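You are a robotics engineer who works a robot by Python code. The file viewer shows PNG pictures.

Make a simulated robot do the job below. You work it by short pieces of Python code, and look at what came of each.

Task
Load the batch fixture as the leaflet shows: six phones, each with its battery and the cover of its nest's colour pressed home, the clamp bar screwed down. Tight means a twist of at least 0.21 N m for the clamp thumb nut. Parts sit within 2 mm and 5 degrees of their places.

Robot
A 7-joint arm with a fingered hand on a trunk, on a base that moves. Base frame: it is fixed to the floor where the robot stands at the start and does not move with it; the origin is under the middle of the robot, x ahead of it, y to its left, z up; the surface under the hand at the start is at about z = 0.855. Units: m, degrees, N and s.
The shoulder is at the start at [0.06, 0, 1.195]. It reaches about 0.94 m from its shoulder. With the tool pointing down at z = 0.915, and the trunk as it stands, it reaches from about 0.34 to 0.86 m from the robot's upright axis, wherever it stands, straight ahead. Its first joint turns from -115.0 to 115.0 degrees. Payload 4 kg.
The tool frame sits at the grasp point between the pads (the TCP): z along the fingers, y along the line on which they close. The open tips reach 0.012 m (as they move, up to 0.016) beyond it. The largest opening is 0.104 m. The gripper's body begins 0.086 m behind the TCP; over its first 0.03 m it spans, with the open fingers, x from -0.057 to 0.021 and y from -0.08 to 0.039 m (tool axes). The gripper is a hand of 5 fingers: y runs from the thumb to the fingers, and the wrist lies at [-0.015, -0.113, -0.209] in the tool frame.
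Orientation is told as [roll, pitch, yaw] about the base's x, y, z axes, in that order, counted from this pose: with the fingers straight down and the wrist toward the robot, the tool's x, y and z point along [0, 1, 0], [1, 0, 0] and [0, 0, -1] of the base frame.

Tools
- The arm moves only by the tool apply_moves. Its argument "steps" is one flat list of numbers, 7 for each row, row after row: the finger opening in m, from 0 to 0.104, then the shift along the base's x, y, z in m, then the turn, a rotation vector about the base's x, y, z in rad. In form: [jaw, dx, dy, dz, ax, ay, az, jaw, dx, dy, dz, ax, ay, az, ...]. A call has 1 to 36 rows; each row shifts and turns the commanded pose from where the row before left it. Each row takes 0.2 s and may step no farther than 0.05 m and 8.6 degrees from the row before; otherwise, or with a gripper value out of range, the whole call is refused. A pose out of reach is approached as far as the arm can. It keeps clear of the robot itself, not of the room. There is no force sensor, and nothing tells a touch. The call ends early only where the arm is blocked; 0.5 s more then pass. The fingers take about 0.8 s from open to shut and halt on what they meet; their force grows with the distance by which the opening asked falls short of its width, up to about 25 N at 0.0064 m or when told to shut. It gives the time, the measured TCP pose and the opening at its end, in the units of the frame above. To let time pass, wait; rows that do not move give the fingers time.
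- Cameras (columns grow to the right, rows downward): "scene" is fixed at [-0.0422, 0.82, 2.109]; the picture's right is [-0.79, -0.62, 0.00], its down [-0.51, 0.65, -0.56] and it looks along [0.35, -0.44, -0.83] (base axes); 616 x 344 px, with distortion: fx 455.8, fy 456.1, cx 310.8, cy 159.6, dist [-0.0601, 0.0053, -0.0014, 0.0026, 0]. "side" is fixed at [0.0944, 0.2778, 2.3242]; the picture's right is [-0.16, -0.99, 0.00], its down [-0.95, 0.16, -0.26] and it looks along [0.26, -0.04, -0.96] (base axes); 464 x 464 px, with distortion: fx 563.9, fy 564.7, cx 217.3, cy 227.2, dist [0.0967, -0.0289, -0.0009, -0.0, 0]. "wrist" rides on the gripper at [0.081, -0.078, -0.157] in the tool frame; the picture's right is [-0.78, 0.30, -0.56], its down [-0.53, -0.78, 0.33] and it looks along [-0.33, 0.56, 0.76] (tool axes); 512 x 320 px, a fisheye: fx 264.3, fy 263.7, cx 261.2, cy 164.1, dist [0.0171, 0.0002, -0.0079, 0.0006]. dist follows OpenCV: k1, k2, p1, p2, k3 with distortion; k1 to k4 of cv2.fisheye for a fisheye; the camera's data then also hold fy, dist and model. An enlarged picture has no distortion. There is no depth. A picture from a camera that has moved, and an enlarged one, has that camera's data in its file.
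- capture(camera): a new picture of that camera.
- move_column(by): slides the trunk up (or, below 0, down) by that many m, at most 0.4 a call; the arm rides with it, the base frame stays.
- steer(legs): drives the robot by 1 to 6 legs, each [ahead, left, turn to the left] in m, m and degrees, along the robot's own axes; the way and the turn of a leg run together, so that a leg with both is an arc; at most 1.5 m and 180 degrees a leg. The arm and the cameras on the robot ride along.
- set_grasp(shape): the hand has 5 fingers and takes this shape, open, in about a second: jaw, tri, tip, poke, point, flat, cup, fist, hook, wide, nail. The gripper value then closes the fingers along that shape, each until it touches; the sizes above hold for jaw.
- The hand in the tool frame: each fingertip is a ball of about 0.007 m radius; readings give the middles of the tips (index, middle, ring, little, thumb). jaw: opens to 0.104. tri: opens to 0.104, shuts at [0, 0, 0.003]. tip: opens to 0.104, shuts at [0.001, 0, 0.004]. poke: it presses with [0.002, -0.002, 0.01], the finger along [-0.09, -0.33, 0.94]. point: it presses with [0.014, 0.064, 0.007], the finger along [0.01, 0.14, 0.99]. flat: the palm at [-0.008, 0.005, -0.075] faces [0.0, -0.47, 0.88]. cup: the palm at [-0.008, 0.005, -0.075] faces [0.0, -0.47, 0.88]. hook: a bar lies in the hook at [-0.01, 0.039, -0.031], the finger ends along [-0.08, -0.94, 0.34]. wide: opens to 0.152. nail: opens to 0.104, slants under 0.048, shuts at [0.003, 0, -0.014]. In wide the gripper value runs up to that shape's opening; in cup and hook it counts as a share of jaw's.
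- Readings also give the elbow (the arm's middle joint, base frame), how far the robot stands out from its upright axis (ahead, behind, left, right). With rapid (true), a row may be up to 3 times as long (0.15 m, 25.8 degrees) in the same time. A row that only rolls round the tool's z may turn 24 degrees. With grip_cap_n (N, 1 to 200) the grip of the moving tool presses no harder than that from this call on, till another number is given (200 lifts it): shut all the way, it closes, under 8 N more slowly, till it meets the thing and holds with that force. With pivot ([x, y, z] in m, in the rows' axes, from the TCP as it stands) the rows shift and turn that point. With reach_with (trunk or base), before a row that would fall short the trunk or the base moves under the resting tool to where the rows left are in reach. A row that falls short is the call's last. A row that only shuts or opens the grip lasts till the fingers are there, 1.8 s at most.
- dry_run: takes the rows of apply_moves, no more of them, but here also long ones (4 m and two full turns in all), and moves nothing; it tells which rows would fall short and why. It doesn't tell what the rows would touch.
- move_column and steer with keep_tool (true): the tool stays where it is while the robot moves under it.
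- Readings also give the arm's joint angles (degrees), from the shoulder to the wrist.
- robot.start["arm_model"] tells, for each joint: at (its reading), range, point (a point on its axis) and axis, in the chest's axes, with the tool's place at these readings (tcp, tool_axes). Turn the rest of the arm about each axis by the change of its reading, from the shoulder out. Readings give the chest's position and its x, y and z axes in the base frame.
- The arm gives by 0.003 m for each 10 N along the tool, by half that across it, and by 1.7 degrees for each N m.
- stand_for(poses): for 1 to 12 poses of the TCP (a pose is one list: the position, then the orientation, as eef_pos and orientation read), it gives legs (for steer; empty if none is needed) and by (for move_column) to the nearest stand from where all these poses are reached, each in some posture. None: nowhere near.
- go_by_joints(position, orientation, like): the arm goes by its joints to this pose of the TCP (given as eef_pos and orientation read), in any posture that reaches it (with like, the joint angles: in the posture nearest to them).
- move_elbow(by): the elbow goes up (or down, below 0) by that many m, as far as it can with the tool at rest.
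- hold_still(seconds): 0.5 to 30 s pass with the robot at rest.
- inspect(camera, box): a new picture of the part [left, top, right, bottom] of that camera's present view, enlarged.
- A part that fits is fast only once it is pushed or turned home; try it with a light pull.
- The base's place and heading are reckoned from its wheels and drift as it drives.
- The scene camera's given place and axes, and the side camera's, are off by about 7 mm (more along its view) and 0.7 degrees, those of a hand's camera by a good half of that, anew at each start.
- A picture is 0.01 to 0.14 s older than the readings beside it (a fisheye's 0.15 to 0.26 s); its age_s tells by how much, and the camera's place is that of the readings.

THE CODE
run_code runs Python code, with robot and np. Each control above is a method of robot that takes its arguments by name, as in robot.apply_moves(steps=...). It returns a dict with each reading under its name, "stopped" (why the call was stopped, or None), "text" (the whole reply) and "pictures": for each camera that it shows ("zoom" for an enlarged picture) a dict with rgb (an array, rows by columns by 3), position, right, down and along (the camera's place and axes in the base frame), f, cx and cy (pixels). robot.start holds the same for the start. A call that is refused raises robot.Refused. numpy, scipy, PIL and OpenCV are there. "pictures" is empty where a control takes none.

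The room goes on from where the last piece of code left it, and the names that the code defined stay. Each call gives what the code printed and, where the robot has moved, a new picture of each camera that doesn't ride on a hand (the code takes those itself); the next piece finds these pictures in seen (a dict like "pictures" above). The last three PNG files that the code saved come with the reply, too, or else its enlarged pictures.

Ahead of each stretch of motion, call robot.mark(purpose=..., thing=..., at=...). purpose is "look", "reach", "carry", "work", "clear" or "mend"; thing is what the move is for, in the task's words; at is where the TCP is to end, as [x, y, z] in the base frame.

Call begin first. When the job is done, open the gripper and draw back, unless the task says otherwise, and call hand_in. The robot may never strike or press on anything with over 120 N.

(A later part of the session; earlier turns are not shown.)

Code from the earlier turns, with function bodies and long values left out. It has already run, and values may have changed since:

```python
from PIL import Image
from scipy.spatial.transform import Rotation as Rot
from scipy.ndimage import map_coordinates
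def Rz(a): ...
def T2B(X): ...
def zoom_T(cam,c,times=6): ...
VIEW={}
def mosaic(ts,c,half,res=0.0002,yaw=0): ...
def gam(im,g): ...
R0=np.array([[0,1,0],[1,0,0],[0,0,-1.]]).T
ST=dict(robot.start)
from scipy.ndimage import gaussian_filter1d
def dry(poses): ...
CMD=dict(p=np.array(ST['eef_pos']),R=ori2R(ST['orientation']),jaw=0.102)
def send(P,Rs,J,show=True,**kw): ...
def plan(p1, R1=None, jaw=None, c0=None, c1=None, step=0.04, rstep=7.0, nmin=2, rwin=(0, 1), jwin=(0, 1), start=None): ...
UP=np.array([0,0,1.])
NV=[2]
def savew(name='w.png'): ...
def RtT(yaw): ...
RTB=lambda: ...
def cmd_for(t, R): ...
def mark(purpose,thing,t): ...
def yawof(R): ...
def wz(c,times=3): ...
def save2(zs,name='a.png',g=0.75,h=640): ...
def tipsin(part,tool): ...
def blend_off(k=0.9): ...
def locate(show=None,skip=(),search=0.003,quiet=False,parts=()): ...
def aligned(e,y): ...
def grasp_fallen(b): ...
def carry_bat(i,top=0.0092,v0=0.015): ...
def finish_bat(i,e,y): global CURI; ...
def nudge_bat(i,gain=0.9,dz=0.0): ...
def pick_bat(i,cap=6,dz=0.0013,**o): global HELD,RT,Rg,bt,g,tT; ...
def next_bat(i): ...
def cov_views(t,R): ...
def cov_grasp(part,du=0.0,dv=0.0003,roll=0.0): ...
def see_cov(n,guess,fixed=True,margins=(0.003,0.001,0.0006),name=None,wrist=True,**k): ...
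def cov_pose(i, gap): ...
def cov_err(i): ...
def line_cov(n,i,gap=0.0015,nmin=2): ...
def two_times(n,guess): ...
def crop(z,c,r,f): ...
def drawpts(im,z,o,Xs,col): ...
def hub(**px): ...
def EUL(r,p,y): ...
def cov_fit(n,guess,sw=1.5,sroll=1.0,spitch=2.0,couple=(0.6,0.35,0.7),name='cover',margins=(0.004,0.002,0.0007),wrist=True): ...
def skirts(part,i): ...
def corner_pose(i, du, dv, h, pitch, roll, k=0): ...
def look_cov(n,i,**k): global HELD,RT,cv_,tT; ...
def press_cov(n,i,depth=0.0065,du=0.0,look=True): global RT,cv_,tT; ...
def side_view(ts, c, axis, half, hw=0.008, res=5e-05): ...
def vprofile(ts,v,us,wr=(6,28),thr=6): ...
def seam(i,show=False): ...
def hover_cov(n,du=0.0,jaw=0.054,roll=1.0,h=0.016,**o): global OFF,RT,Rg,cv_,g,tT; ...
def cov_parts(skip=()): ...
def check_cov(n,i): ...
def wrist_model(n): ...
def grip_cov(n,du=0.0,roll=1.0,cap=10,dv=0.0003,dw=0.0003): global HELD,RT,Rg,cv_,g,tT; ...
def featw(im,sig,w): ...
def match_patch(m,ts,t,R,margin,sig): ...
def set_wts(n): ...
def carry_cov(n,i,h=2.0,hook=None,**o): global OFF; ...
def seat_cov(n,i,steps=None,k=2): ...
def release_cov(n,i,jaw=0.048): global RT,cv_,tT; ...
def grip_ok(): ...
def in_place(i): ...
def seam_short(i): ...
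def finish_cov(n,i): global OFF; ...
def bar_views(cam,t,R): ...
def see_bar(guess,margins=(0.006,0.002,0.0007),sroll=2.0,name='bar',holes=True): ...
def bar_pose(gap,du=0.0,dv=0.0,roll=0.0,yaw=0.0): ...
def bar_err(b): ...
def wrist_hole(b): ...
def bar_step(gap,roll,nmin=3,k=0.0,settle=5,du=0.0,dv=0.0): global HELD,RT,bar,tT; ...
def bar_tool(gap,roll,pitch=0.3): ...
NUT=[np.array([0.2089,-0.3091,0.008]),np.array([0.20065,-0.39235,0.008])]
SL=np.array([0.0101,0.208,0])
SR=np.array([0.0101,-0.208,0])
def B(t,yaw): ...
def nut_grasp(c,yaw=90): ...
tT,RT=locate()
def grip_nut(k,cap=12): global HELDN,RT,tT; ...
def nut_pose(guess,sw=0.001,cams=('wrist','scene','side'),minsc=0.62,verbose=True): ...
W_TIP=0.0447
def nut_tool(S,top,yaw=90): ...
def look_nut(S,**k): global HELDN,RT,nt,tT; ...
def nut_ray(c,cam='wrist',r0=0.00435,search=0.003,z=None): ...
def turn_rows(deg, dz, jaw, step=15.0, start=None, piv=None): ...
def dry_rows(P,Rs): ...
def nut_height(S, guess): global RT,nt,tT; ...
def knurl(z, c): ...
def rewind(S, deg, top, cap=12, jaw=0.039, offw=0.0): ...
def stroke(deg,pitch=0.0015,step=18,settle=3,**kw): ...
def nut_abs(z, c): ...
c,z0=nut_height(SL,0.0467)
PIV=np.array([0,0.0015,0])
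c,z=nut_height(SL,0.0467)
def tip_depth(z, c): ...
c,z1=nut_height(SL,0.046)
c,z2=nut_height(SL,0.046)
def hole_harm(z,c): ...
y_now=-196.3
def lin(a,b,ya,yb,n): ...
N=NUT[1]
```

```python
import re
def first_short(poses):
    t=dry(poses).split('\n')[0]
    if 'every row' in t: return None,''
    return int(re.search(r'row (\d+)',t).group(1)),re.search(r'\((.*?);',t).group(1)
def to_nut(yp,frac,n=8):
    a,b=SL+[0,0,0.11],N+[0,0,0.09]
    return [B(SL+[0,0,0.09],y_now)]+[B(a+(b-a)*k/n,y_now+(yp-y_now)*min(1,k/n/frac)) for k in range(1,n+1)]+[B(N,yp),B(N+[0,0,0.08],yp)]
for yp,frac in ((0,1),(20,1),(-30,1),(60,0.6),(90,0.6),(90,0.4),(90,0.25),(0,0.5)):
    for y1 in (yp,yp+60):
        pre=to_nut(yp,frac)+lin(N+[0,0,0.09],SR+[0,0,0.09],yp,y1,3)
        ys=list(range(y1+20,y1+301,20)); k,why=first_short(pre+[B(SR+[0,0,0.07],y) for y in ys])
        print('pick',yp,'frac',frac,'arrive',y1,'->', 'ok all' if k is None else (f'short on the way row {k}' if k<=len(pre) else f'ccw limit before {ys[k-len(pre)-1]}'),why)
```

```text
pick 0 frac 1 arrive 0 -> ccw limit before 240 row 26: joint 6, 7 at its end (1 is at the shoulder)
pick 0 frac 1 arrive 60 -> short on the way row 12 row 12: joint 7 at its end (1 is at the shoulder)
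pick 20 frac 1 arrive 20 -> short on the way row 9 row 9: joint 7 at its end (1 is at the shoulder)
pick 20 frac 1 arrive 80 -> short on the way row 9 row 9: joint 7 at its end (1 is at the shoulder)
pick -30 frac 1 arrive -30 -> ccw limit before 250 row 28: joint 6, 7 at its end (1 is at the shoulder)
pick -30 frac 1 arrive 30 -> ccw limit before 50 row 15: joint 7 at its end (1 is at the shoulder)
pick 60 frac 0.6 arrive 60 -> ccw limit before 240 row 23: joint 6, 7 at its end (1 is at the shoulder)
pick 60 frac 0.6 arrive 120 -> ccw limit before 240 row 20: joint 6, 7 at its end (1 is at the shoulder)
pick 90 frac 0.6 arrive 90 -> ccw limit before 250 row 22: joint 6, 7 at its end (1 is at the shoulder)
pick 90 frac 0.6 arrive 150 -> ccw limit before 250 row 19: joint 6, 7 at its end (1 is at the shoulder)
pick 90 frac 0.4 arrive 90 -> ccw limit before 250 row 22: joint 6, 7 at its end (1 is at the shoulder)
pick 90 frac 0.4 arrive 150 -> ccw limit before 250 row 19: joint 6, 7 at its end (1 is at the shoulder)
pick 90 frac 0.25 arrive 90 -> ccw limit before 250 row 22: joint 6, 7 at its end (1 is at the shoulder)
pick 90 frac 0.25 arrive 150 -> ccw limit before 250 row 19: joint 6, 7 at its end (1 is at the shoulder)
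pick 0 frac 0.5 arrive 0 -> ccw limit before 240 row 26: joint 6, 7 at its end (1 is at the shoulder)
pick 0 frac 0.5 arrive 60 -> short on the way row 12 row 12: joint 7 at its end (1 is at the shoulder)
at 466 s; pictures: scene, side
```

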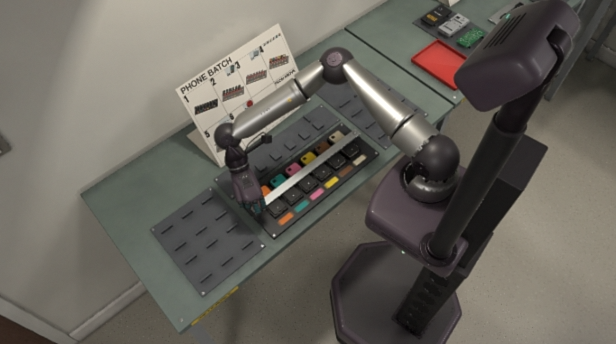

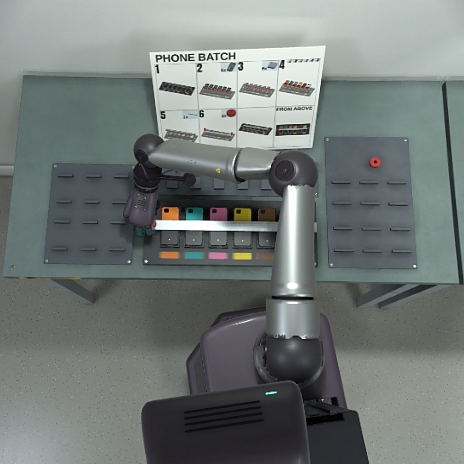

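```python
def roll_arc(p1,deg,jaw,v0,v1,h0,h1,frac=(0.03,0.62),rstep=15,step=0.045):
    # an arc to p1 with a pure roll of deg (clockwise from above if >0) done over the part frac of the way
    p0,Ra=CMD['p'],CMD['R']; A=p0+UP*v0; D=p1+UP*v1; t=np.linspace(0,1,600)[:,None]
    C=np.vstack([np.linspace(p0,A,30)[:-1],(1-t)**3*A+3*t*(1-t)**2*(A+UP*h0)+3*t*t*(1-t)*(D+UP*h1)+t**3*D,np.linspace(D,p1,30)[1:]])
    L=np.r_[0,np.cumsum(np.linalg.norm(np.diff(C,axis=0),axis=1))]
    x=np.clip((L/L[-1]-frac[0])/(frac[1]-frac[0]),0,1); ang=deg*(0.35*(3*x*x-2*x**3)+0.65*x)
    cost=np.r_[0,np.cumsum(np.sqrt((np.diff(L)/step)**2+(np.diff(ang)/rstep)**2))]
    for n in range(4,34):
        k=np.arange(n); d=np.minimum(1,np.minimum(0.17+0.3*k,0.1+0.2*(n-1-k)))
        if d.sum()>=cost[-1]: break
    s=np.cumsum(d)/d.sum()*cost[-1]
    P=np.stack([np.interp(s,cost,C[:,i]) for i in range(3)],1); a=np.interp(s,cost,ang)
    return list(P),[Ra@Rot.from_euler('z',v,degrees=True).as_matrix() for v in a],[jaw]*n
mark('clear','first thumb nut, tight',tT+[0,0,0.03])
p0,Ra=CMD['p'].copy(),CMD['R']
send([p0]*3,[Ra]*3,[0.031,0.039,0.039])
g,Rg=nut_grasp(NUT[1]); g=g+RtT(90)@np.array([0,-0.0006,0]); OFF=np.array([-0.0002,-0.0019,-0.0006])
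y_cmd=yawof(RTB().T@CMD['R']@R0.T); deg=-((90-0.1-y_cmd)%360); print(y_cmd,deg)
P,Rs,J=roll_arc(T2B(g+[0,0,0.02]-OFF),deg,0.039,0.022,0.012,0.06,0.06,frac=(0.03,0.62),rstep=17)
t=dry_rows(P,Rs); print(len(P),t)
if 'every row' in t:
    mark('reach','second thumb nut',g)
    send(P+[P[-1]]*4,Rs+[Rs[-1]]*4,J+[0.039]*4)
    tT,RT=locate(); a=nut_ray(NUT[1]); print('nut in wrist view',a[0]*1e3,a[1]*1e3,a[2]); tipsin((NUT[1],Rz(0)),(tT,RT))
    bar=see_bar(bar_pose(-0.0244),margins=(0.004,0.002,0.0007),holes=False)
    n1=nut_pose(np.r_[SL[:2],0.046],sw=0.005,cams=('scene','side'),minsc=0.4)
    savew('w.png'); save2([zoom_T('scene',SL+[0,0,0.04]),zoom_T('side',SL+[0,0,0.04])],'a.png',g=0.7,h=600)
```

```text
t 468.1 rows 3 T [ 11.8893 208.1487  44.392 ] err [ 0.056  -1.8091 -1.5107] rot [0.1599 0.2666 0.2451] w 0.0382 q [9.9, 80.6, 63.8, 76.9, 145.3, -73.3, 74.5]
162.85467082852063 -287.04532917147935
30 every row is in reach
Traceback (most recent call last):
  File "code174", line 23, in <module>
    send(P+[P[-1]]*4,Rs+[Rs[-1]]*4,J+[0.039]*4)
    ~~~~^^^^^^^^^^^^^^^^^^^^^^^^^^^^^^^^^^^^^^^
  File "code22", line 8, in send
    r=robot.apply_moves(steps=rows,**kw)
Refused: row 3 steps farther than a row can; nothing moved
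at 468 s; pictures: scene, side
```

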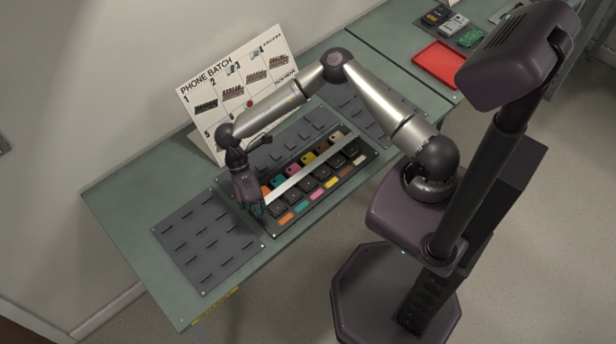

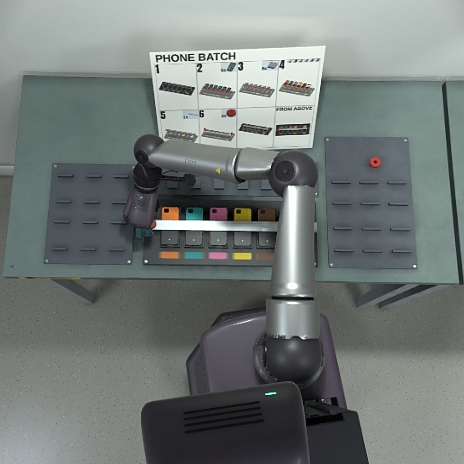

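```python
def yaw_defl():
    Rc=RTB().T@CMD['R']; return float(np.degrees(Rot.from_matrix(RT@Rc.T).as_rotvec()[2]))
c,z3=nut_height(SL,0.046); print('released',nut_abs(z3,c),hole_harm(z3,c)[16],'deflection',yaw_defl(),'VIEW rot',np.degrees(VIEW[NV[0]-1][3:]), 'prev',np.degrees(VIEW[NV[0]-2][3:]))
print(ST['text'])
n1=nut_pose(np.r_[SL[:2],0.046],sw=0.005,minsc=0.4)
save2([z3,zoom_T('scene',SL+[0,0,0.04]),zoom_T('side',SL+[0,0,0.04])],'a.png',g=0.7,h=480)
```

```text
view 171 Ffl Fnl L0 L1 L2  + 0 | tool [ 11.35 207.89  44.02] [  0.43  -0.32 163.23] tool-cmd [-0.49 -2.07 -1.89] [ 0.05 -0.42  0.37]
nut top 46.17 across [0.07 0.03] score 0.9 in hand [ 0.27  1.24 -2.14] knurl 7.3
released 5.5 (np.float64(0.02), 13.6) deflection 0.3714445991504453 VIEW rot [0.0273 0.0156 0.0347] prev [-0.0011  0.0067  0.0508]
t: 468.1
eef_pos: [0.4963, 0.3894, 0.9069]
orientation: [0.3, -0.2, 153.4]
gripper_width: 0.0382
shape: tri
fingertips: [[0.0087, 0.0259, 0.0037], [-0.0089, 0.0266, 0.0037], [-0.025, -0.0069, -0.0557], [-0.0355, -0.0086, -0.0613], [0.0005, -0.0272, 0.0034]]
joint angles: [9.9, 80.6, 63.8, 76.9, 145.3, -73.3, 74.5]
elbow: [0.4503, 0.0699, 1.2519]
joints allow a turn about the tool's z of: [100.0, -360.0]
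trunk travel left (down, up): [-0.775, 0.215]
robot x, y, heading: [0.0509, 0.1289, -0.1]
stands out: [0.623, 0.276, 0.329, 0.276]
chest position: [0.0527, 0.1281, 1.1955]
chest axes: [[1.0, 0.0005, -0.002], [-0.0005, 1.0, -0.001], [0.002, 0.001, 1.0]]
nut top [ 10.26 206.68  47.62] [('wrist', 0.9, np.float64(4.29)), ('scene', 0.61, np.float64(4.06))]
at 468 s; pictures: a.png
```

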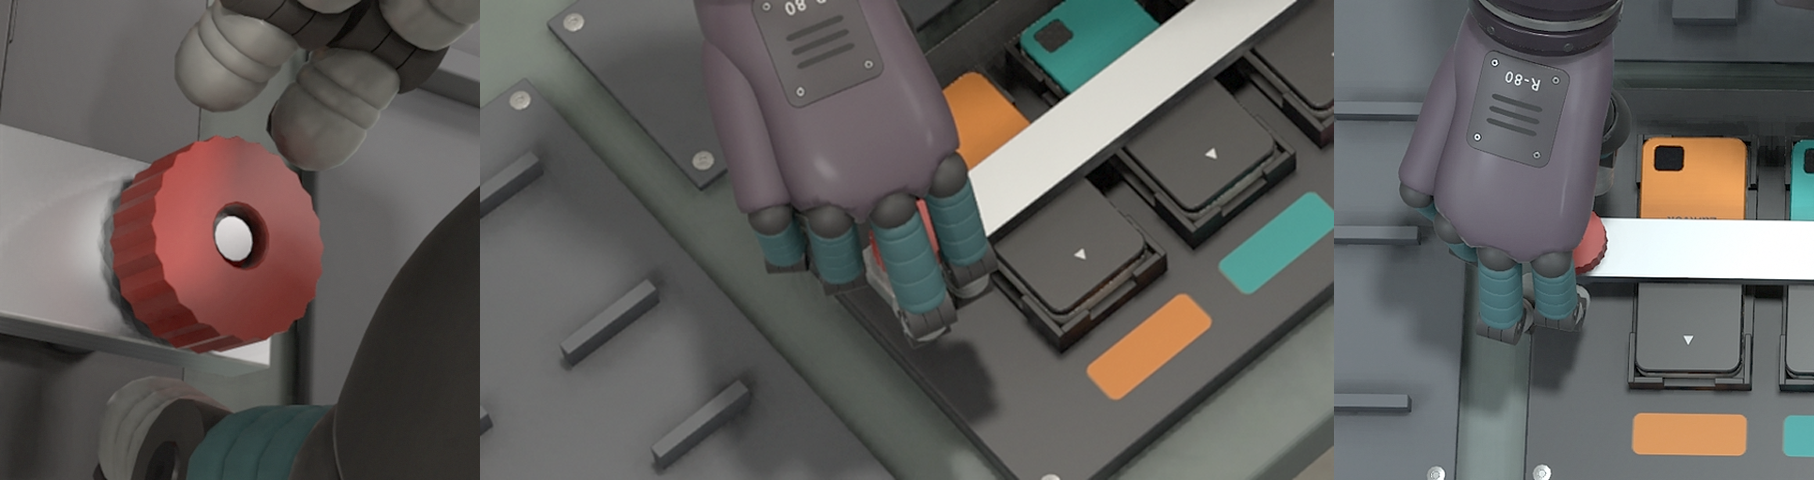

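```python
def roll_arc(p1,deg,jaw,v0,v1,h0,h1,frac=(0.03,0.62),rstep=8.4,step=0.045,start=None,a0=0.3,a1=0.15):
    p0,Ra=start or (CMD['p'],CMD['R']); A=p0+UP*v0; D=p1+UP*v1; t=np.linspace(0,1,600)[:,None]
    C=np.vstack([np.linspace(p0,A,30)[:-1],(1-t)**3*A+3*t*(1-t)**2*(A+UP*h0)+3*t*t*(1-t)*(D+UP*h1)+t**3*D,np.linspace(D,p1,30)[1:]])
    L=np.r_[0,np.cumsum(np.linalg.norm(np.diff(C,axis=0),axis=1))]
    x=np.clip((L/L[-1]-frac[0])/(frac[1]-frac[0]),0,1); ang=deg*x
    cost=np.r_[0,np.cumsum(np.maximum(np.diff(L)/step,np.abs(np.diff(ang))/rstep))]
    for n in range(4,60):
        k=np.arange(n); d=np.minimum(1,np.minimum(a0+0.35*k,a1+0.25*(n-1-k)))
        if d.sum()>=cost[-1]: break
    s=np.cumsum(d)/d.sum()*cost[-1]
    P=np.stack([np.interp(s,cost,C[:,i]) for i in range(3)],1); a=np.interp(s,cost,ang)
    return list(P),[Ra@Rot.from_euler('z',v,degrees=True).as_matrix() for v in a],[jaw]*n
OPT={}
for yp in (30,45,60,75):
    for f1 in (0.95,0.85,0.75):
        g=NUT[1]+[0,0,-0.0014]-RtT(yp)@np.array([0,0.0012,0]); deg=-((yp-0.1-y_cmd)%360)
        P,Rs,J=roll_arc(T2B(g+[0,0,0.022]-OFF),deg,0.039,0.022,0.010,0.06,0.06,frac=(0.0,f1))
        P2,Rs2,_=roll_arc(T2B(SR+[0,0,0.063]),-(200-yp),0,0.02,0.008,0.06,0.03,frac=(0.05,0.95),start=(P[-1]-UP*0.022,Rs[-1]))
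        pp=P[1::2]+[P[-1]]+P2[1::2]+[P2[-1]]; rr=Rs[1::2]+[Rs[-1]]+Rs2[1::2]+[Rs2[-1]]
        OPT[yp,f1]=(P,Rs,J,g); print(yp,f1,len(P),len(P2),len(pp),dry_rows(pp,rr)[:90])
```

```text
30 0.95 31 24 29 every row is in reach
30 0.85 33 24 30 every row is in reach
30 0.75 34 24 31 every row is in reach
45 0.95 33 23 29 every row is in reach
45 0.85 35 23 30 every row is in reach
45 0.75 36 23 31 every row is in reach
60 0.95 35 21 29 every row is in reach
60 0.85 36 21 30 every row is in reach
60 0.75 38 21 31 every row is in reach
75 0.95 37 19 29 every row is in reach
75 0.85 38 19 30 every row is in reach
75 0.75 40 19 31 every row is in reach
at 468 s; pictures: scene, side
```

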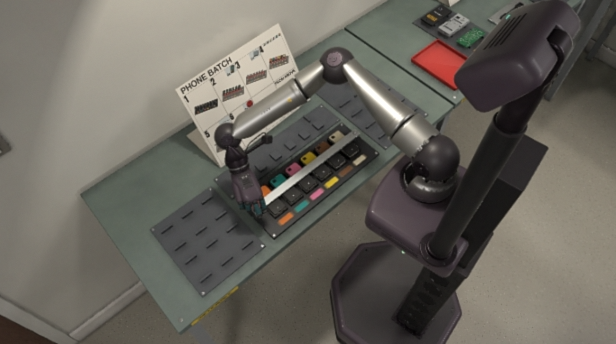

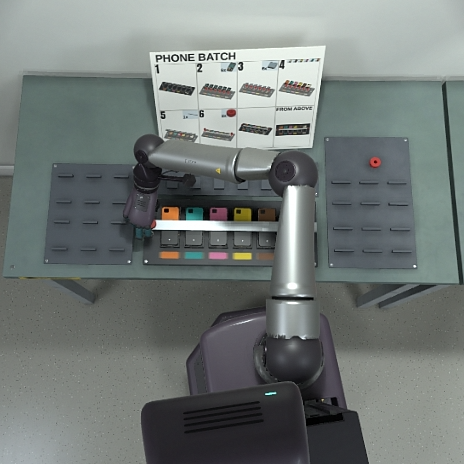

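```python
P,Rs,J,g=OPT[45,0.85]; t=dry_rows(P,Rs); print(t)
if 'every row' in t:
    mark('reach','second thumb nut',g)
    send(P+[P[-1]],Rs+[Rs[-1]],J+[0.039])
    tT,RT=locate(); a=nut_ray(NUT[1],search=0.005); print('nut in wrist view',a[0]*1e3,a[1]*1e3,a[2]); tipsin((NUT[1],Rz(0)),(tT,RT))
    bar=see_bar(bar_pose(-0.0244),margins=(0.004,0.002,0.0007),holes=False)
    n1=nut_pose(np.r_[SL[:2],0.046],sw=0.005,cams=('scene','side'),minsc=0.4)
    savew('w.png'); save2([zoom_T('scene',SL+[0,0,0.04]),zoom_T('side',SL+[0,0,0.04])],'a.png',g=0.7,h=600)
```

```text
every row is in reach
t 476.2 rows 36 T [ 201.1641 -394.679    28.292 ] err [ 1.1626 -3.3805 -0.908 ] rot [ 0.1764 -0.366   0.3011] w 0.0381 q [54.9, 67.1, 11.3, 65.0, 35.3, 50.9, -109.7]
view 172 Bfr Bnr Ffr Cfl Cfr  + 0 | tool [ 200.59 -396.14   28.4 ] [-0.36 -0.03 45.27] tool-cmd [ 0.59 -4.85 -0.8 ] [-0.09 -0.31  0.37]
nut in wrist view [ 200.7395 -392.2071    8.    ] 4.372943915303062 0.8390263
tips in part [array([12. , 20.7, 16.7]), array([25. ,  8.8, 16.8]), array([-19.5, -22.8,  17. ])] 0.0381
bar t [ 9.8   0.05 30.15] rpy [-0.02  0.8  -0.06] n 15 ['sc', 'si'] med/max 0.08 0.19 sd [0.09 0.06 0.19] [0.04 0.39 0.02]
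nut top [ 10.13 208.    45.54] [('scene', 0.86, np.float64(4.21)), ('side', 0.94, np.float64(4.28))]
at 476 s; pictures: scene, side, w.png, a.png
```

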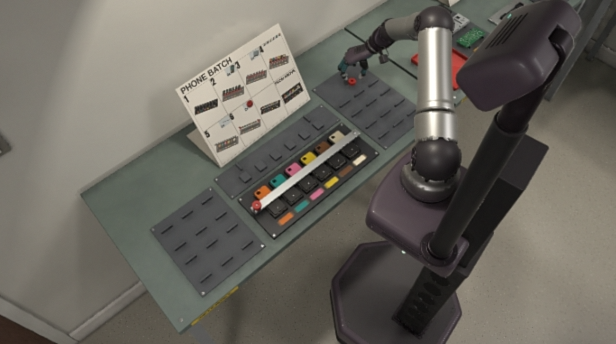

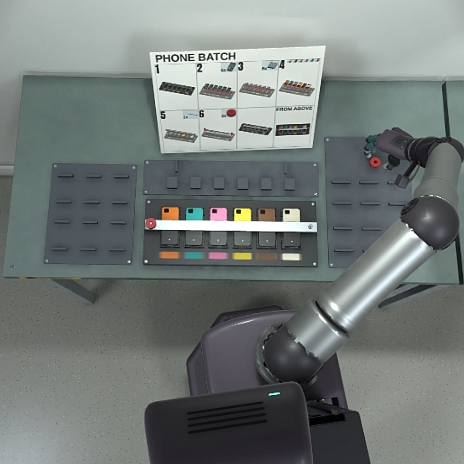

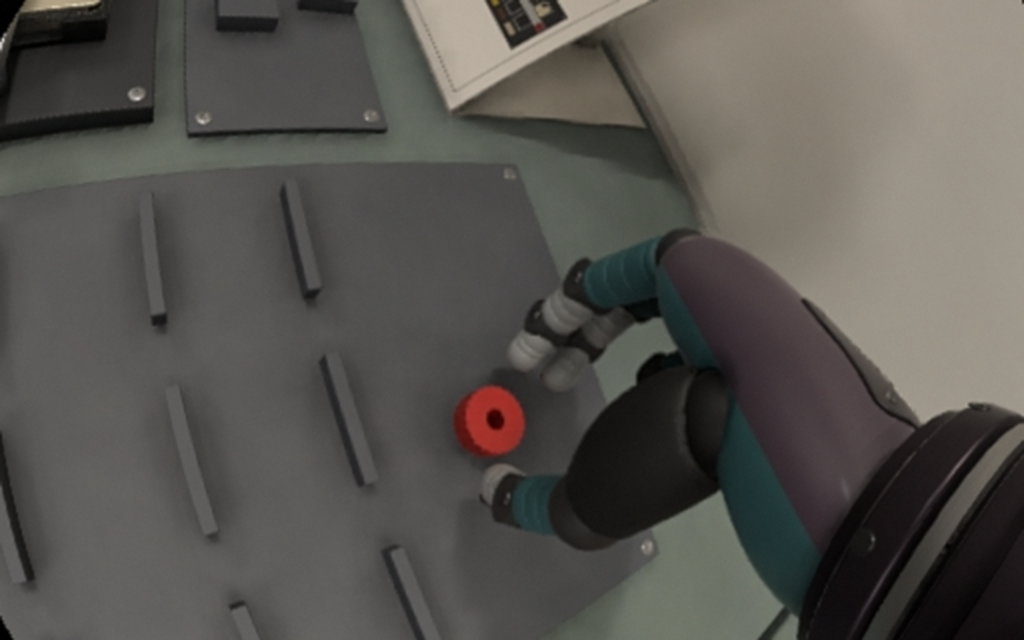

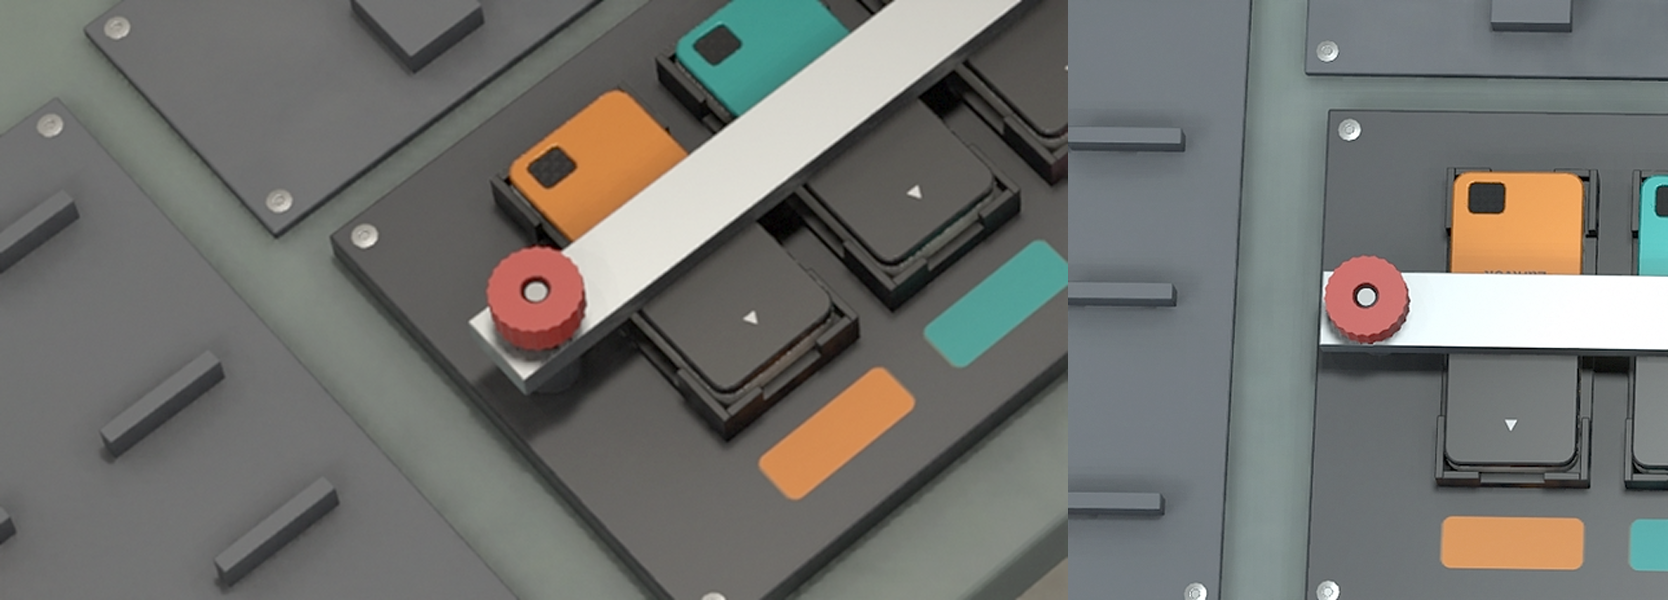

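```python
OFF=np.array([-0.0001,-0.0019,-0.0002]); blend_off(0.8)
g=NUT[1]+[0,0,-0.0016]-RtT(45)@np.array([0,0.0012,0]); p,Rb=cmd_for(g,RtT(45)); jaw=CMD['jaw']
P,Rs,J=plan(p,Rb,jaw,c0=(p-CMD['p'])*[0.7,0.7,0.2],c1=UP*0.008,step=0.008)
send(P+[p]*5,Rs+[Rb]*5,J+[jaw,jaw,0.0,0.0,0.0],grip_cap_n=12)
tT,RT=locate(); nt=nut_pose(NUT[1],minsc=0.5); HELDN=(nt-tT)@RT; print('in hand',HELDN*1e3); tipsin((nt,Rz(0)),(tT,RT))
y_cmd=yawof(RTB().T@CMD['R']@R0.T)
OFF=np.array([-0.0002,-0.0019,-0.0003])
for ys in (200,210):
    tgt=np.r_[SR[:2],W_TIP+0.0157+0.004]-RtT(ys)@HELDN
    P,Rs,J=roll_arc(T2B(tgt-OFF),-(ys-0.1-y_cmd),0.0,0.02,0.008,0.065,0.035,frac=(0.04,0.93),step=0.035,a0=0.15,a1=0.1); print(ys,len(P),dry_rows(P,Rs))
    P2,Rs2,_=turn_rows(560,0,0,step=56,start=(P[-1]-UP*0.014,Rs[-1]),piv=PIV); 
    pp=P[1::2]+[P[-1]]; rr=Rs[1::2]+[Rs[-1]]; n0=len(pp); angs=list(range(40,481,40))+[500,510,520,530,540,550,560]
    rr+=[Rs[-1]@Rot.from_euler('z',a_,degrees=True).as_matrix() for a_ in angs]; pp+=[P[-1]-UP*0.014]*len(angs); t=dry_rows(pp,rr); print('  cw',n0,t[:150], [angs[int(x)-n0-1] for x in re.findall(r'row (\d+)',t)[:1]])
save2([wz(nt,6),zoom_T('scene',nt)],'a.png',g=0.7,h=480)
```

```text
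t 479.0 rows 9 T [ 200.8895 -391.8854    6.592 ] err [ 1.4021 -1.176  -0.2257] rot [ 0.2966 -0.147   0.3523] w 0.0195 q [54.0, 69.9, 10.0, 63.5, 36.8, 50.5, -111.0]
view 173 Bfr Bnr Ffr Cfl Cfr  + 0 | tool [ 200.32 -392.11    5.17] [ 0.16 -0.02 45.25] tool-cmd [ 0.83 -1.4  -1.65] [ 0.06 -0.33  0.4 ]
nut top [ 200.74 -392.08    8.75] [('wrist', 0.61, np.float64(4.52)), ('scene', 0.53, np.float64(4.05)), ('side', 0.67, np.float64(4.33))]
in hand [-0.2679  0.3246 -3.5824]
tips in part [array([ 4.7, 17.6, -7.9]), array([18.3,  5.1, -7.3]), array([-13.9, -13.6,  -6.5])] 0.0195
200 24 every row is in reach
  cw 13 every row is in reach []
210 25 every row is in reach
  cw 13 every row is in reach []
at 479 s; pictures: scene, side, a.png
```

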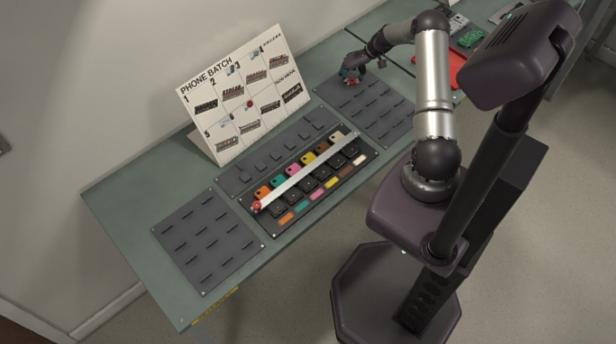

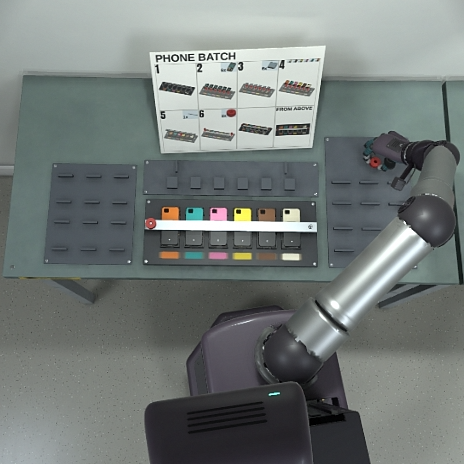

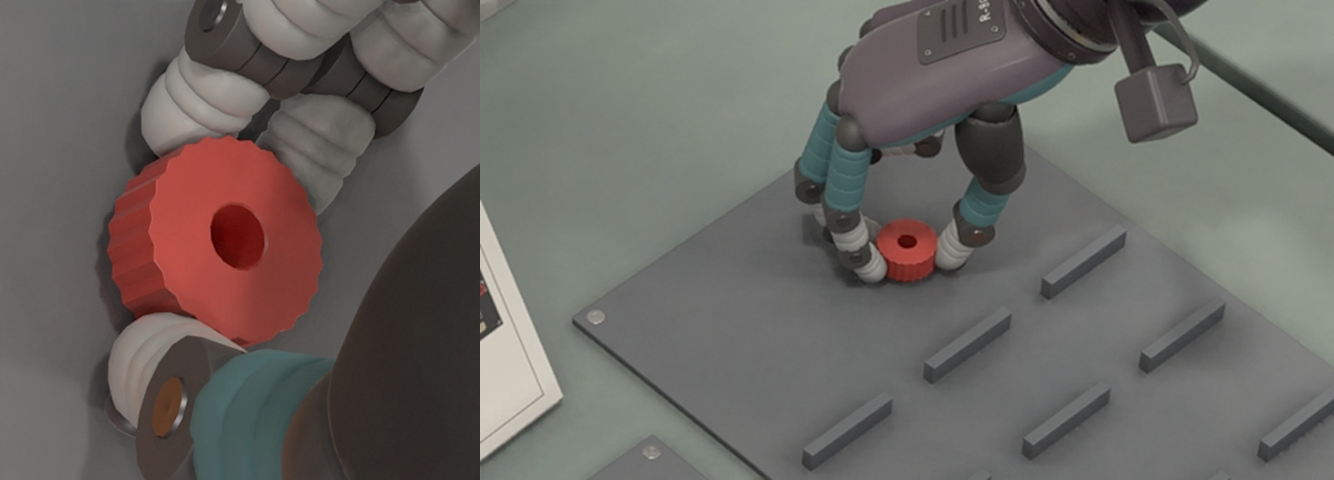

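```python
H_NUT=0.0157; YS=205
tgt=np.r_[SR[:2],W_TIP+H_NUT+0.0045]-RtT(YS)@HELDN
P,Rs,J=roll_arc(T2B(tgt-OFF),-(YS-0.1-y_cmd),0.0,0.02,0.008,0.065,0.035,frac=(0.04,0.93),step=0.035,a0=0.15,a1=0.1); t=dry_rows(P,Rs); print(t)
if 'every row' in t:
    mark('carry','second thumb nut onto the right stud',tgt-[0,0,0.0137])
    send(P+[P[-1]]*4,Rs+[Rs[-1]]*4,J+[0.0]*4)
    look_nut(SR,minsc=0.5); print(ST['fingertips'],ST["joints allow a turn about the tool's z of"],ST['elbow'])
    savew('w.png'); save2([wz(nt,6),zoom_T('scene',nt),zoom_T('side',nt)],'a.png',g=0.7,h=480)
```

```text
every row is in reach
t 485.5 rows 28 T [  10.4576 -207.8396   60.192 ] err [-0.2498 -1.634  -1.4256] rot [ 0.1188  0.0253 -0.0005] w 0.0194 q [47.0, 57.7, 43.9, 102.8, -49.1, 81.3, -171.4]
view 174 Bnr Ffr Cnl  + 0 | tool [  10.29 -207.95   60.84] [  -0.13   -0.42 -154.86] tool-cmd [-0.42 -1.75 -0.78] [-0.15 -0.09  0.24]
nut top [  11.15 -208.11   65.94] [('wrist', 0.86, np.float64(4.43)), ('scene', 0.59, np.float64(4.22))]
in hand [ 0.5  -0.68 -5.11] nut bottom - stud tip [ 0.93 -0.12  5.54]
[[0.0088, 0.0155, 0.004], [-0.0095, 0.0167, 0.0034], [-0.0253, -0.0037, -0.065], [-0.0371, -0.0051, -0.0708], [-0.001, -0.0189, 0.0028]] [360.0, -20.0] [0.314, -0.0884, 1.3832]
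at 486 s; pictures: scene, side, w.png, a.png
```

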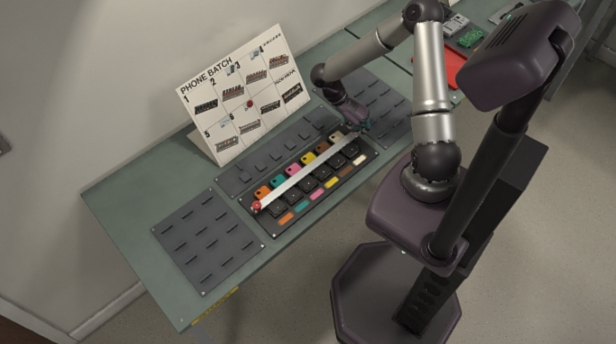

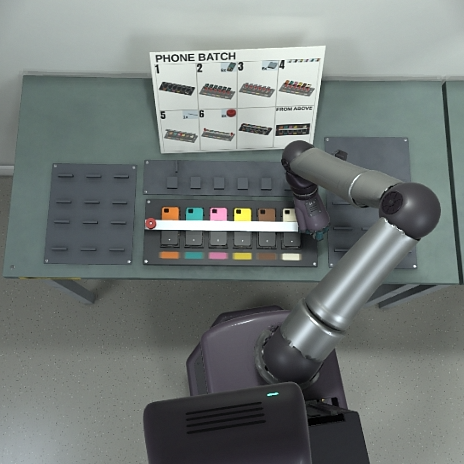

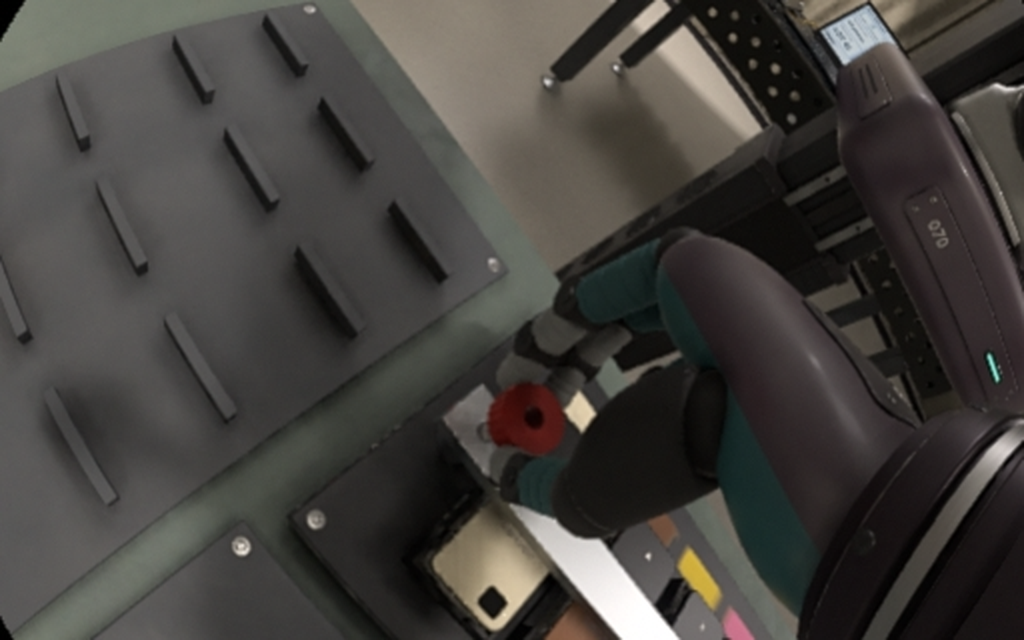

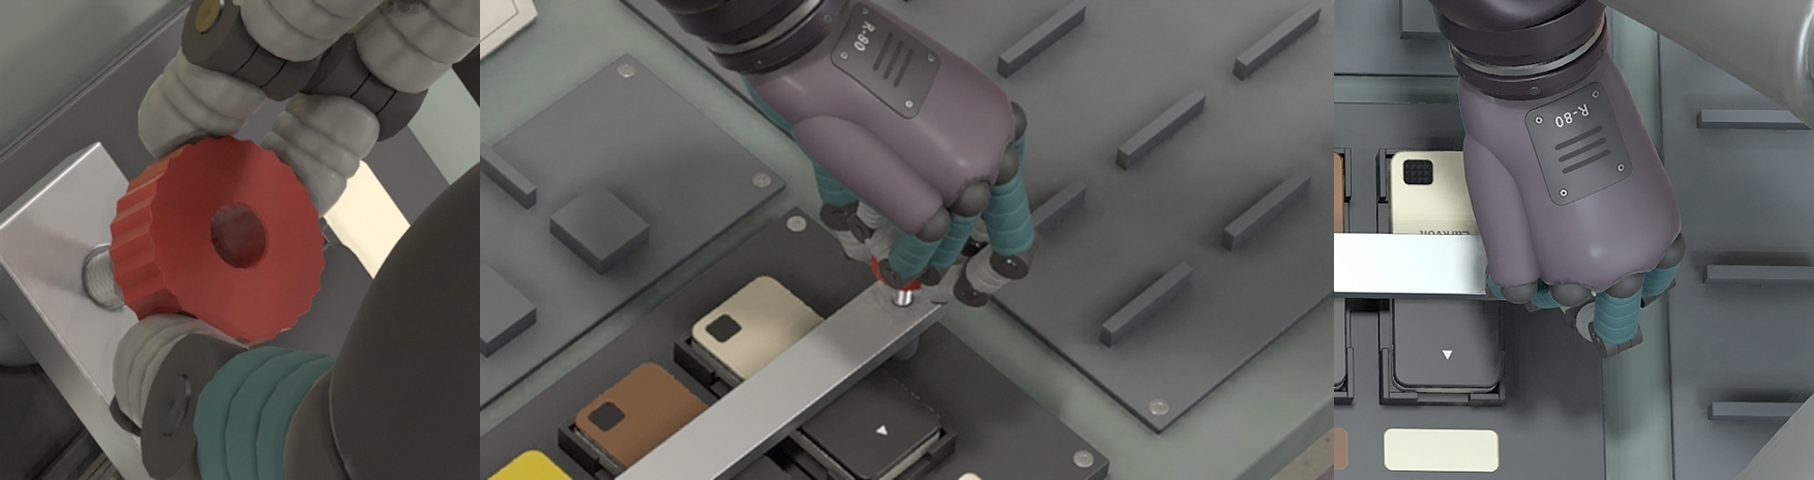

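```python
HELDN=np.array([-0.00027,0.00032,-0.00358])
look_nut(SR,minsc=0.5,cams=('wrist',))
if np.abs(HELDN[:2]).max()<0.0015:
    OFF=np.array([-0.0003,-0.0018,-0.0005]); blend_off(0.5)
    Rk=RT.copy(); Rk=RtT(yawof(RT@R0.T))
    tops=[0.0635,0.062,0.060,0.058,0.056,0.054,0.052,0.0505,0.0493]
    PR=[cmd_for(np.r_[SR[:2],w_]-Rk@HELDN,Rk) for w_ in tops]
    send([a for a,_ in PR]+[PR[-1][0]]*4,[b for _,b in PR]+[PR[-1][1]]*4,[0.0]*(len(PR)+4))
    c,z=nut_height(SR,0.051); print(ST['fingertips'],ST["joints allow a turn about the tool's z of"])
    save2([z,zoom_T('scene',nt),zoom_T('side',nt)],'a.png',g=0.7,h=480)
```

```text
view 175 Bnr Ffr Cnl  + 0 | tool [  10.29 -207.95   60.84] [  -0.13   -0.42 -154.86] tool-cmd [-0.41 -1.74 -0.77] [-0.15 -0.09  0.24]
nut top [  10.05 -207.66   64.43] [('wrist', 0.84, np.float64(4.44))]
in hand [-0.37  0.12 -3.58] nut bottom - stud tip [-0.17  0.32  4.03]
t 488.2 rows 13 T [   9.6404 -208.9938   46.992 ] err [-1.1114 -2.4795  0.6083] rot [-0.0343  0.4194  0.0286] w 0.0199 q [46.3, 59.4, 42.8, 102.3, -50.2, 80.2, -170.9]
view 176 Bnr Ffr Cnl  + 0 | tool [  10.34 -209.08   47.  ] [  -0.12   -0.43 -154.87] tool-cmd [-0.41 -2.56  0.61] [-0.27 -0.52  0.16]
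nut top 51.15 across [-0.02 -0.06] score 0.91 in hand [-1.09 -0.21 -4.16] knurl 13.9
[[0.009, 0.0146, 0.0037], [-0.0077, 0.0171, 0.0026], [-0.0253, -0.0037, -0.065], [-0.0371, -0.0051, -0.0708], [0.0002, -0.0205, 0.0028]] [360.0, -20.0]
at 488 s; pictures: scene, side, a.png
```

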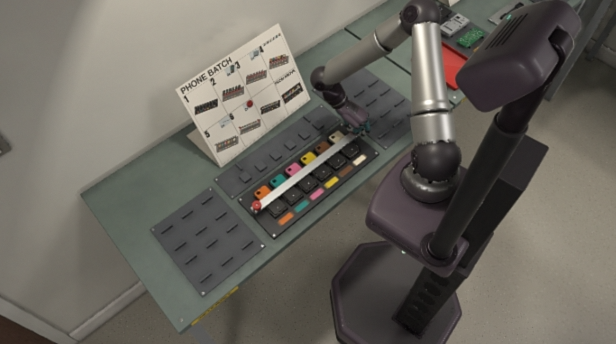

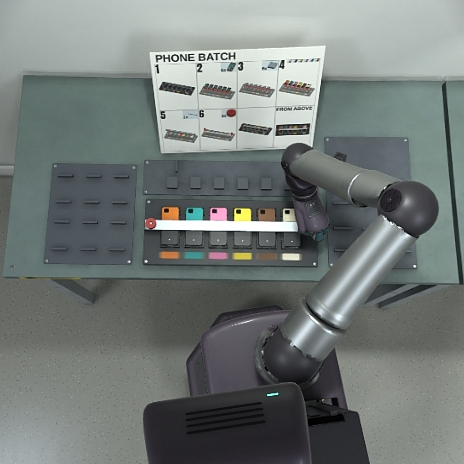

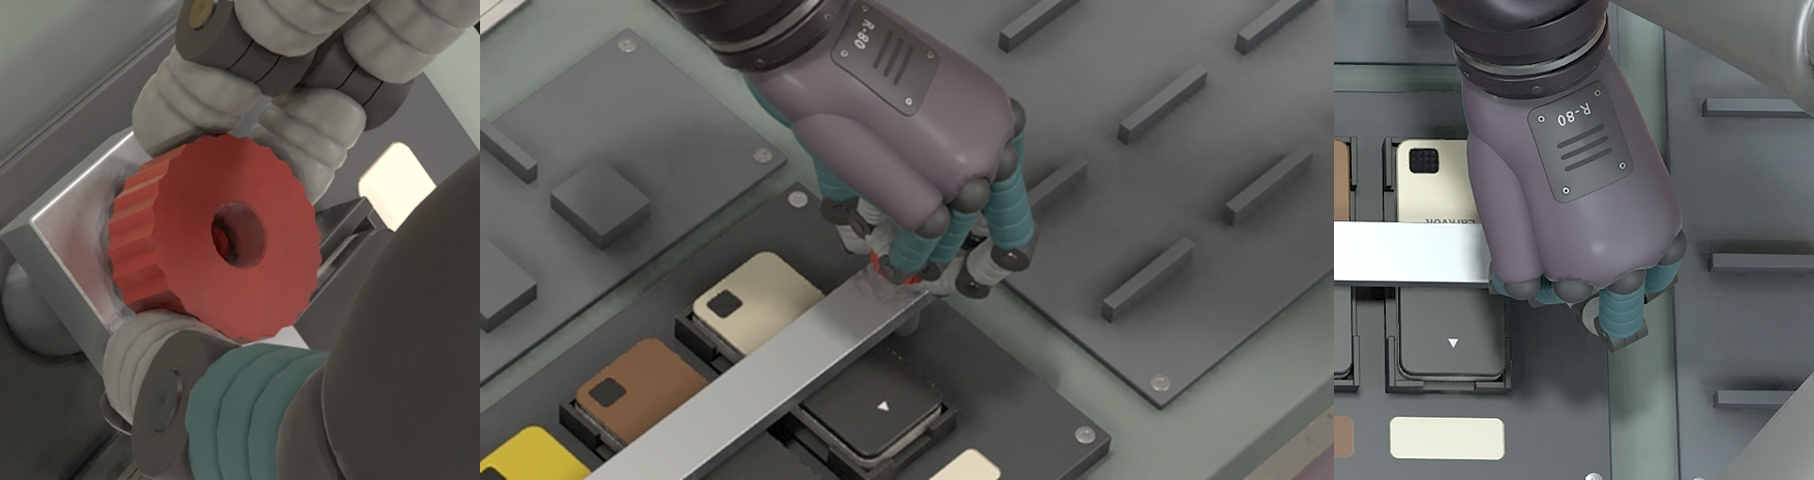

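```python
PIV=np.array([-0.0005,0.0001,0.0])
mark('work','screw the second thumb nut down',np.r_[SR[:2],0.0445])
if stroke(530,pitch=0.0011,step=18.5,settle=3):
    c,z=nut_height(SR,0.0493); print(ST['fingertips'],ST["joints allow a turn about the tool's z of"],ST['elbow'])
    save2([z,zoom_T('scene',nt),zoom_T('side',nt)],'a.png',g=0.7,h=480)
```

```text
t 495.3 rows 35 T [   8.5722 -205.1183   44.692 ] err [-1.5094  0.6325 -0.0693] rot [-0.0141 -0.0491  0.0289] w 0.0195 q [88.0, 56.7, 48.8, 127.6, 134.1, -2.8, 142.5]
view 177 Ffr Fnr L2 L3 L4 L5  + 0 | tool [   8.13 -206.21   43.89] [-0.01 -0.22 35.26] tool-cmd [-1.96 -0.46 -0.87] [ 0.15 -0.16  0.29]
nut top 49.22 across [0.01 0.06] score 0.82 in hand [-2.6   0.6  -5.33] knurl 2.3
[[0.009, 0.0146, 0.0037], [-0.0093, 0.0175, 0.0037], [-0.0253, -0.0037, -0.065], [-0.0371, -0.0051, -0.0708], [0.0001, -0.0179, 0.0029]] [30.0, -360.0] [0.1204, -0.1662, 1.387]
at 495 s; pictures: scene, side, a.png
```

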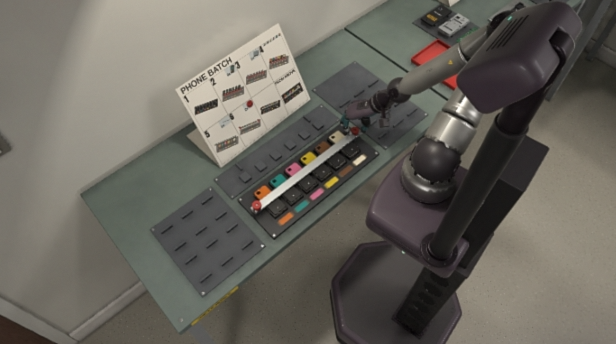

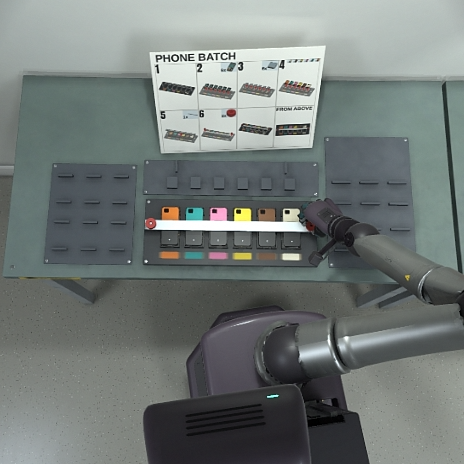

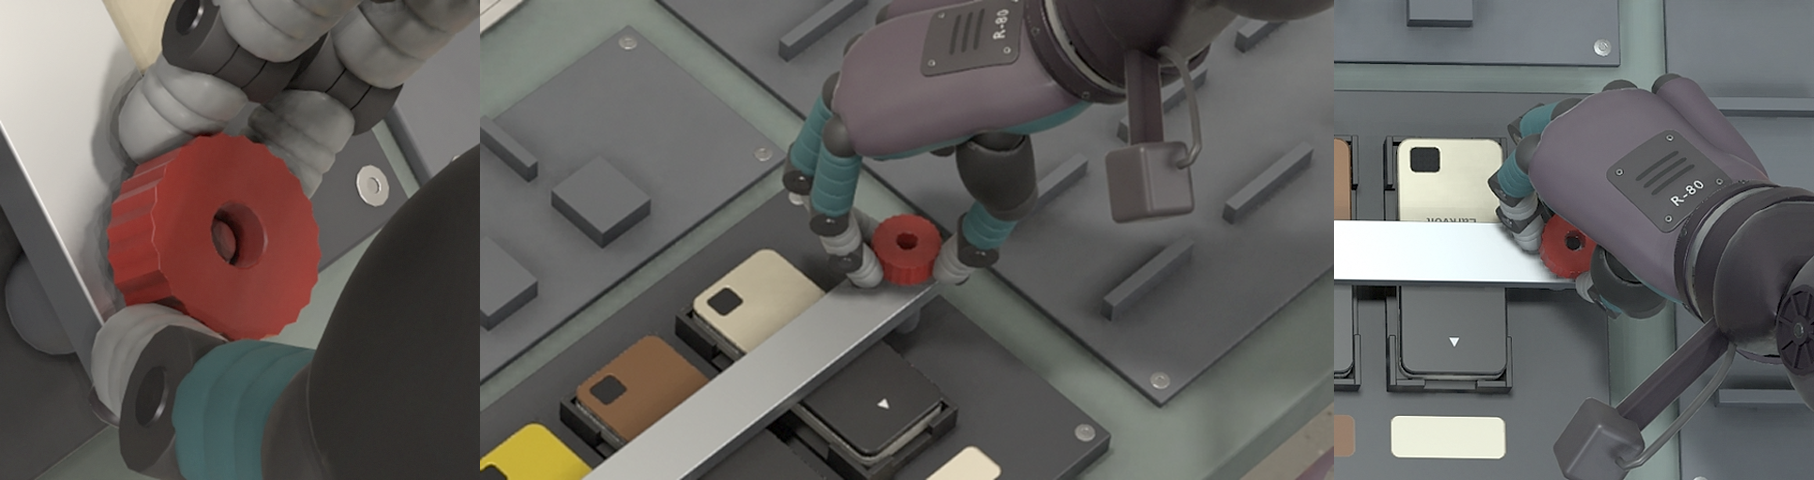

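```python
def rewind(S,deg,top,cap=12,jaw=0.039,off=(-0.0003,-0.0019,-0.0005)):
    p0,Ra=CMD['p'].copy(),CMD['R']; p1=T2B(np.r_[S[:2],top-0.0013]-np.array(off))-Ra@PIV
    P,Rs,J=turn_rows(-deg,0.0,jaw,step=20.5,start=(p1,Ra),piv=PIV)
    P=[p0+(p1-p0)*0.3,p1]+P; Rs=[Ra,Ra]+Rs; J=[0.031,jaw]+J; J[-1]=0.034
    t=dry_rows(P,Rs)
    if 'every row' not in t: print(t); return False
    send(P+[P[-1]]*3,Rs+[Rs[-1]]*3,J+[0.0]*3,grip_cap_n=cap); return True
PIV=np.array([-0.0003,0.0013,0.0])
if rewind(SR,530,0.0492):
    c,z0=nut_height(SR,0.0492); print(ST['fingertips'],ST["joints allow a turn about the tool's z of"],ST['elbow'])
    if ST['gripper_width']<0.025 and stroke(530,pitch=0.00125,step=18.5):
        c,z=nut_height(SR,0.0474); print(ST['fingertips'],ST["joints allow a turn about the tool's z of"],ST['elbow'])
save2([z0,z,zoom_T('scene',nt)],'a.png',g=0.7,h=480)
```

```text
t 503.9 rows 35 T [  11.9842 -207.2743   47.292 ] err [ 0.2791 -1.4511 -1.1109] rot [0.2798 0.4555 0.0285] w 0.021 q [51.5, 64.4, 50.7, 102.1, -56.0, 85.4, -166.9]
view 178 Bnr Ffr Cnl  + 0 | tool [  11.59 -207.97   46.29] [  -0.2    -0.26 -154.93] tool-cmd [-0.11 -2.15 -2.11] [-0.34 -0.35  0.1 ]
nut top 49.29 across [0.04 0.1 ] score 0.91 in hand [-0.62  1.37 -2.99] knurl 8.4
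[[0.008, 0.0167, 0.0041], [-0.0095, 0.0173, 0.0041], [-0.0254, -0.0062, -0.0638], [-0.0357, -0.007, -0.069], [0.0001, -0.0179, 0.0029]] [360.0, -20.0] [0.3073, -0.1197, 1.3478]
t 511.1 rows 35 T [   8.1568 -208.03     45.792 ] err [-1.006  -1.4307 -0.7654] rot [ 0.2248  0.4828 -0.2716] w 0.0188 q [87.3, 56.4, 47.9, 127.3, 145.1, -2.7, 132.1]
view 179 Ffr Fnr L2 L3 L4 L5  + 0 | tool [   8.1  -208.35   44.21] [ 0.34  0.12 34.89] tool-cmd [-1.06 -1.75 -2.35] [ 0.5   0.19 -0.08]
nut top 47.54 across [0.   0.02] score 0.87 in hand [-0.84  1.83 -3.34] knurl 14.5
[[0.008, 0.0167, 0.0041], [-0.0095, 0.0173, 0.0041], [-0.0252, -0.0043, -0.0657], [-0.0364, -0.0055, -0.0705], [0.0004, -0.0171, 0.0024]] [30.0, -360.0] [0.1211, -0.1666, 1.3889]
at 511 s; pictures: scene, side, a.png
```

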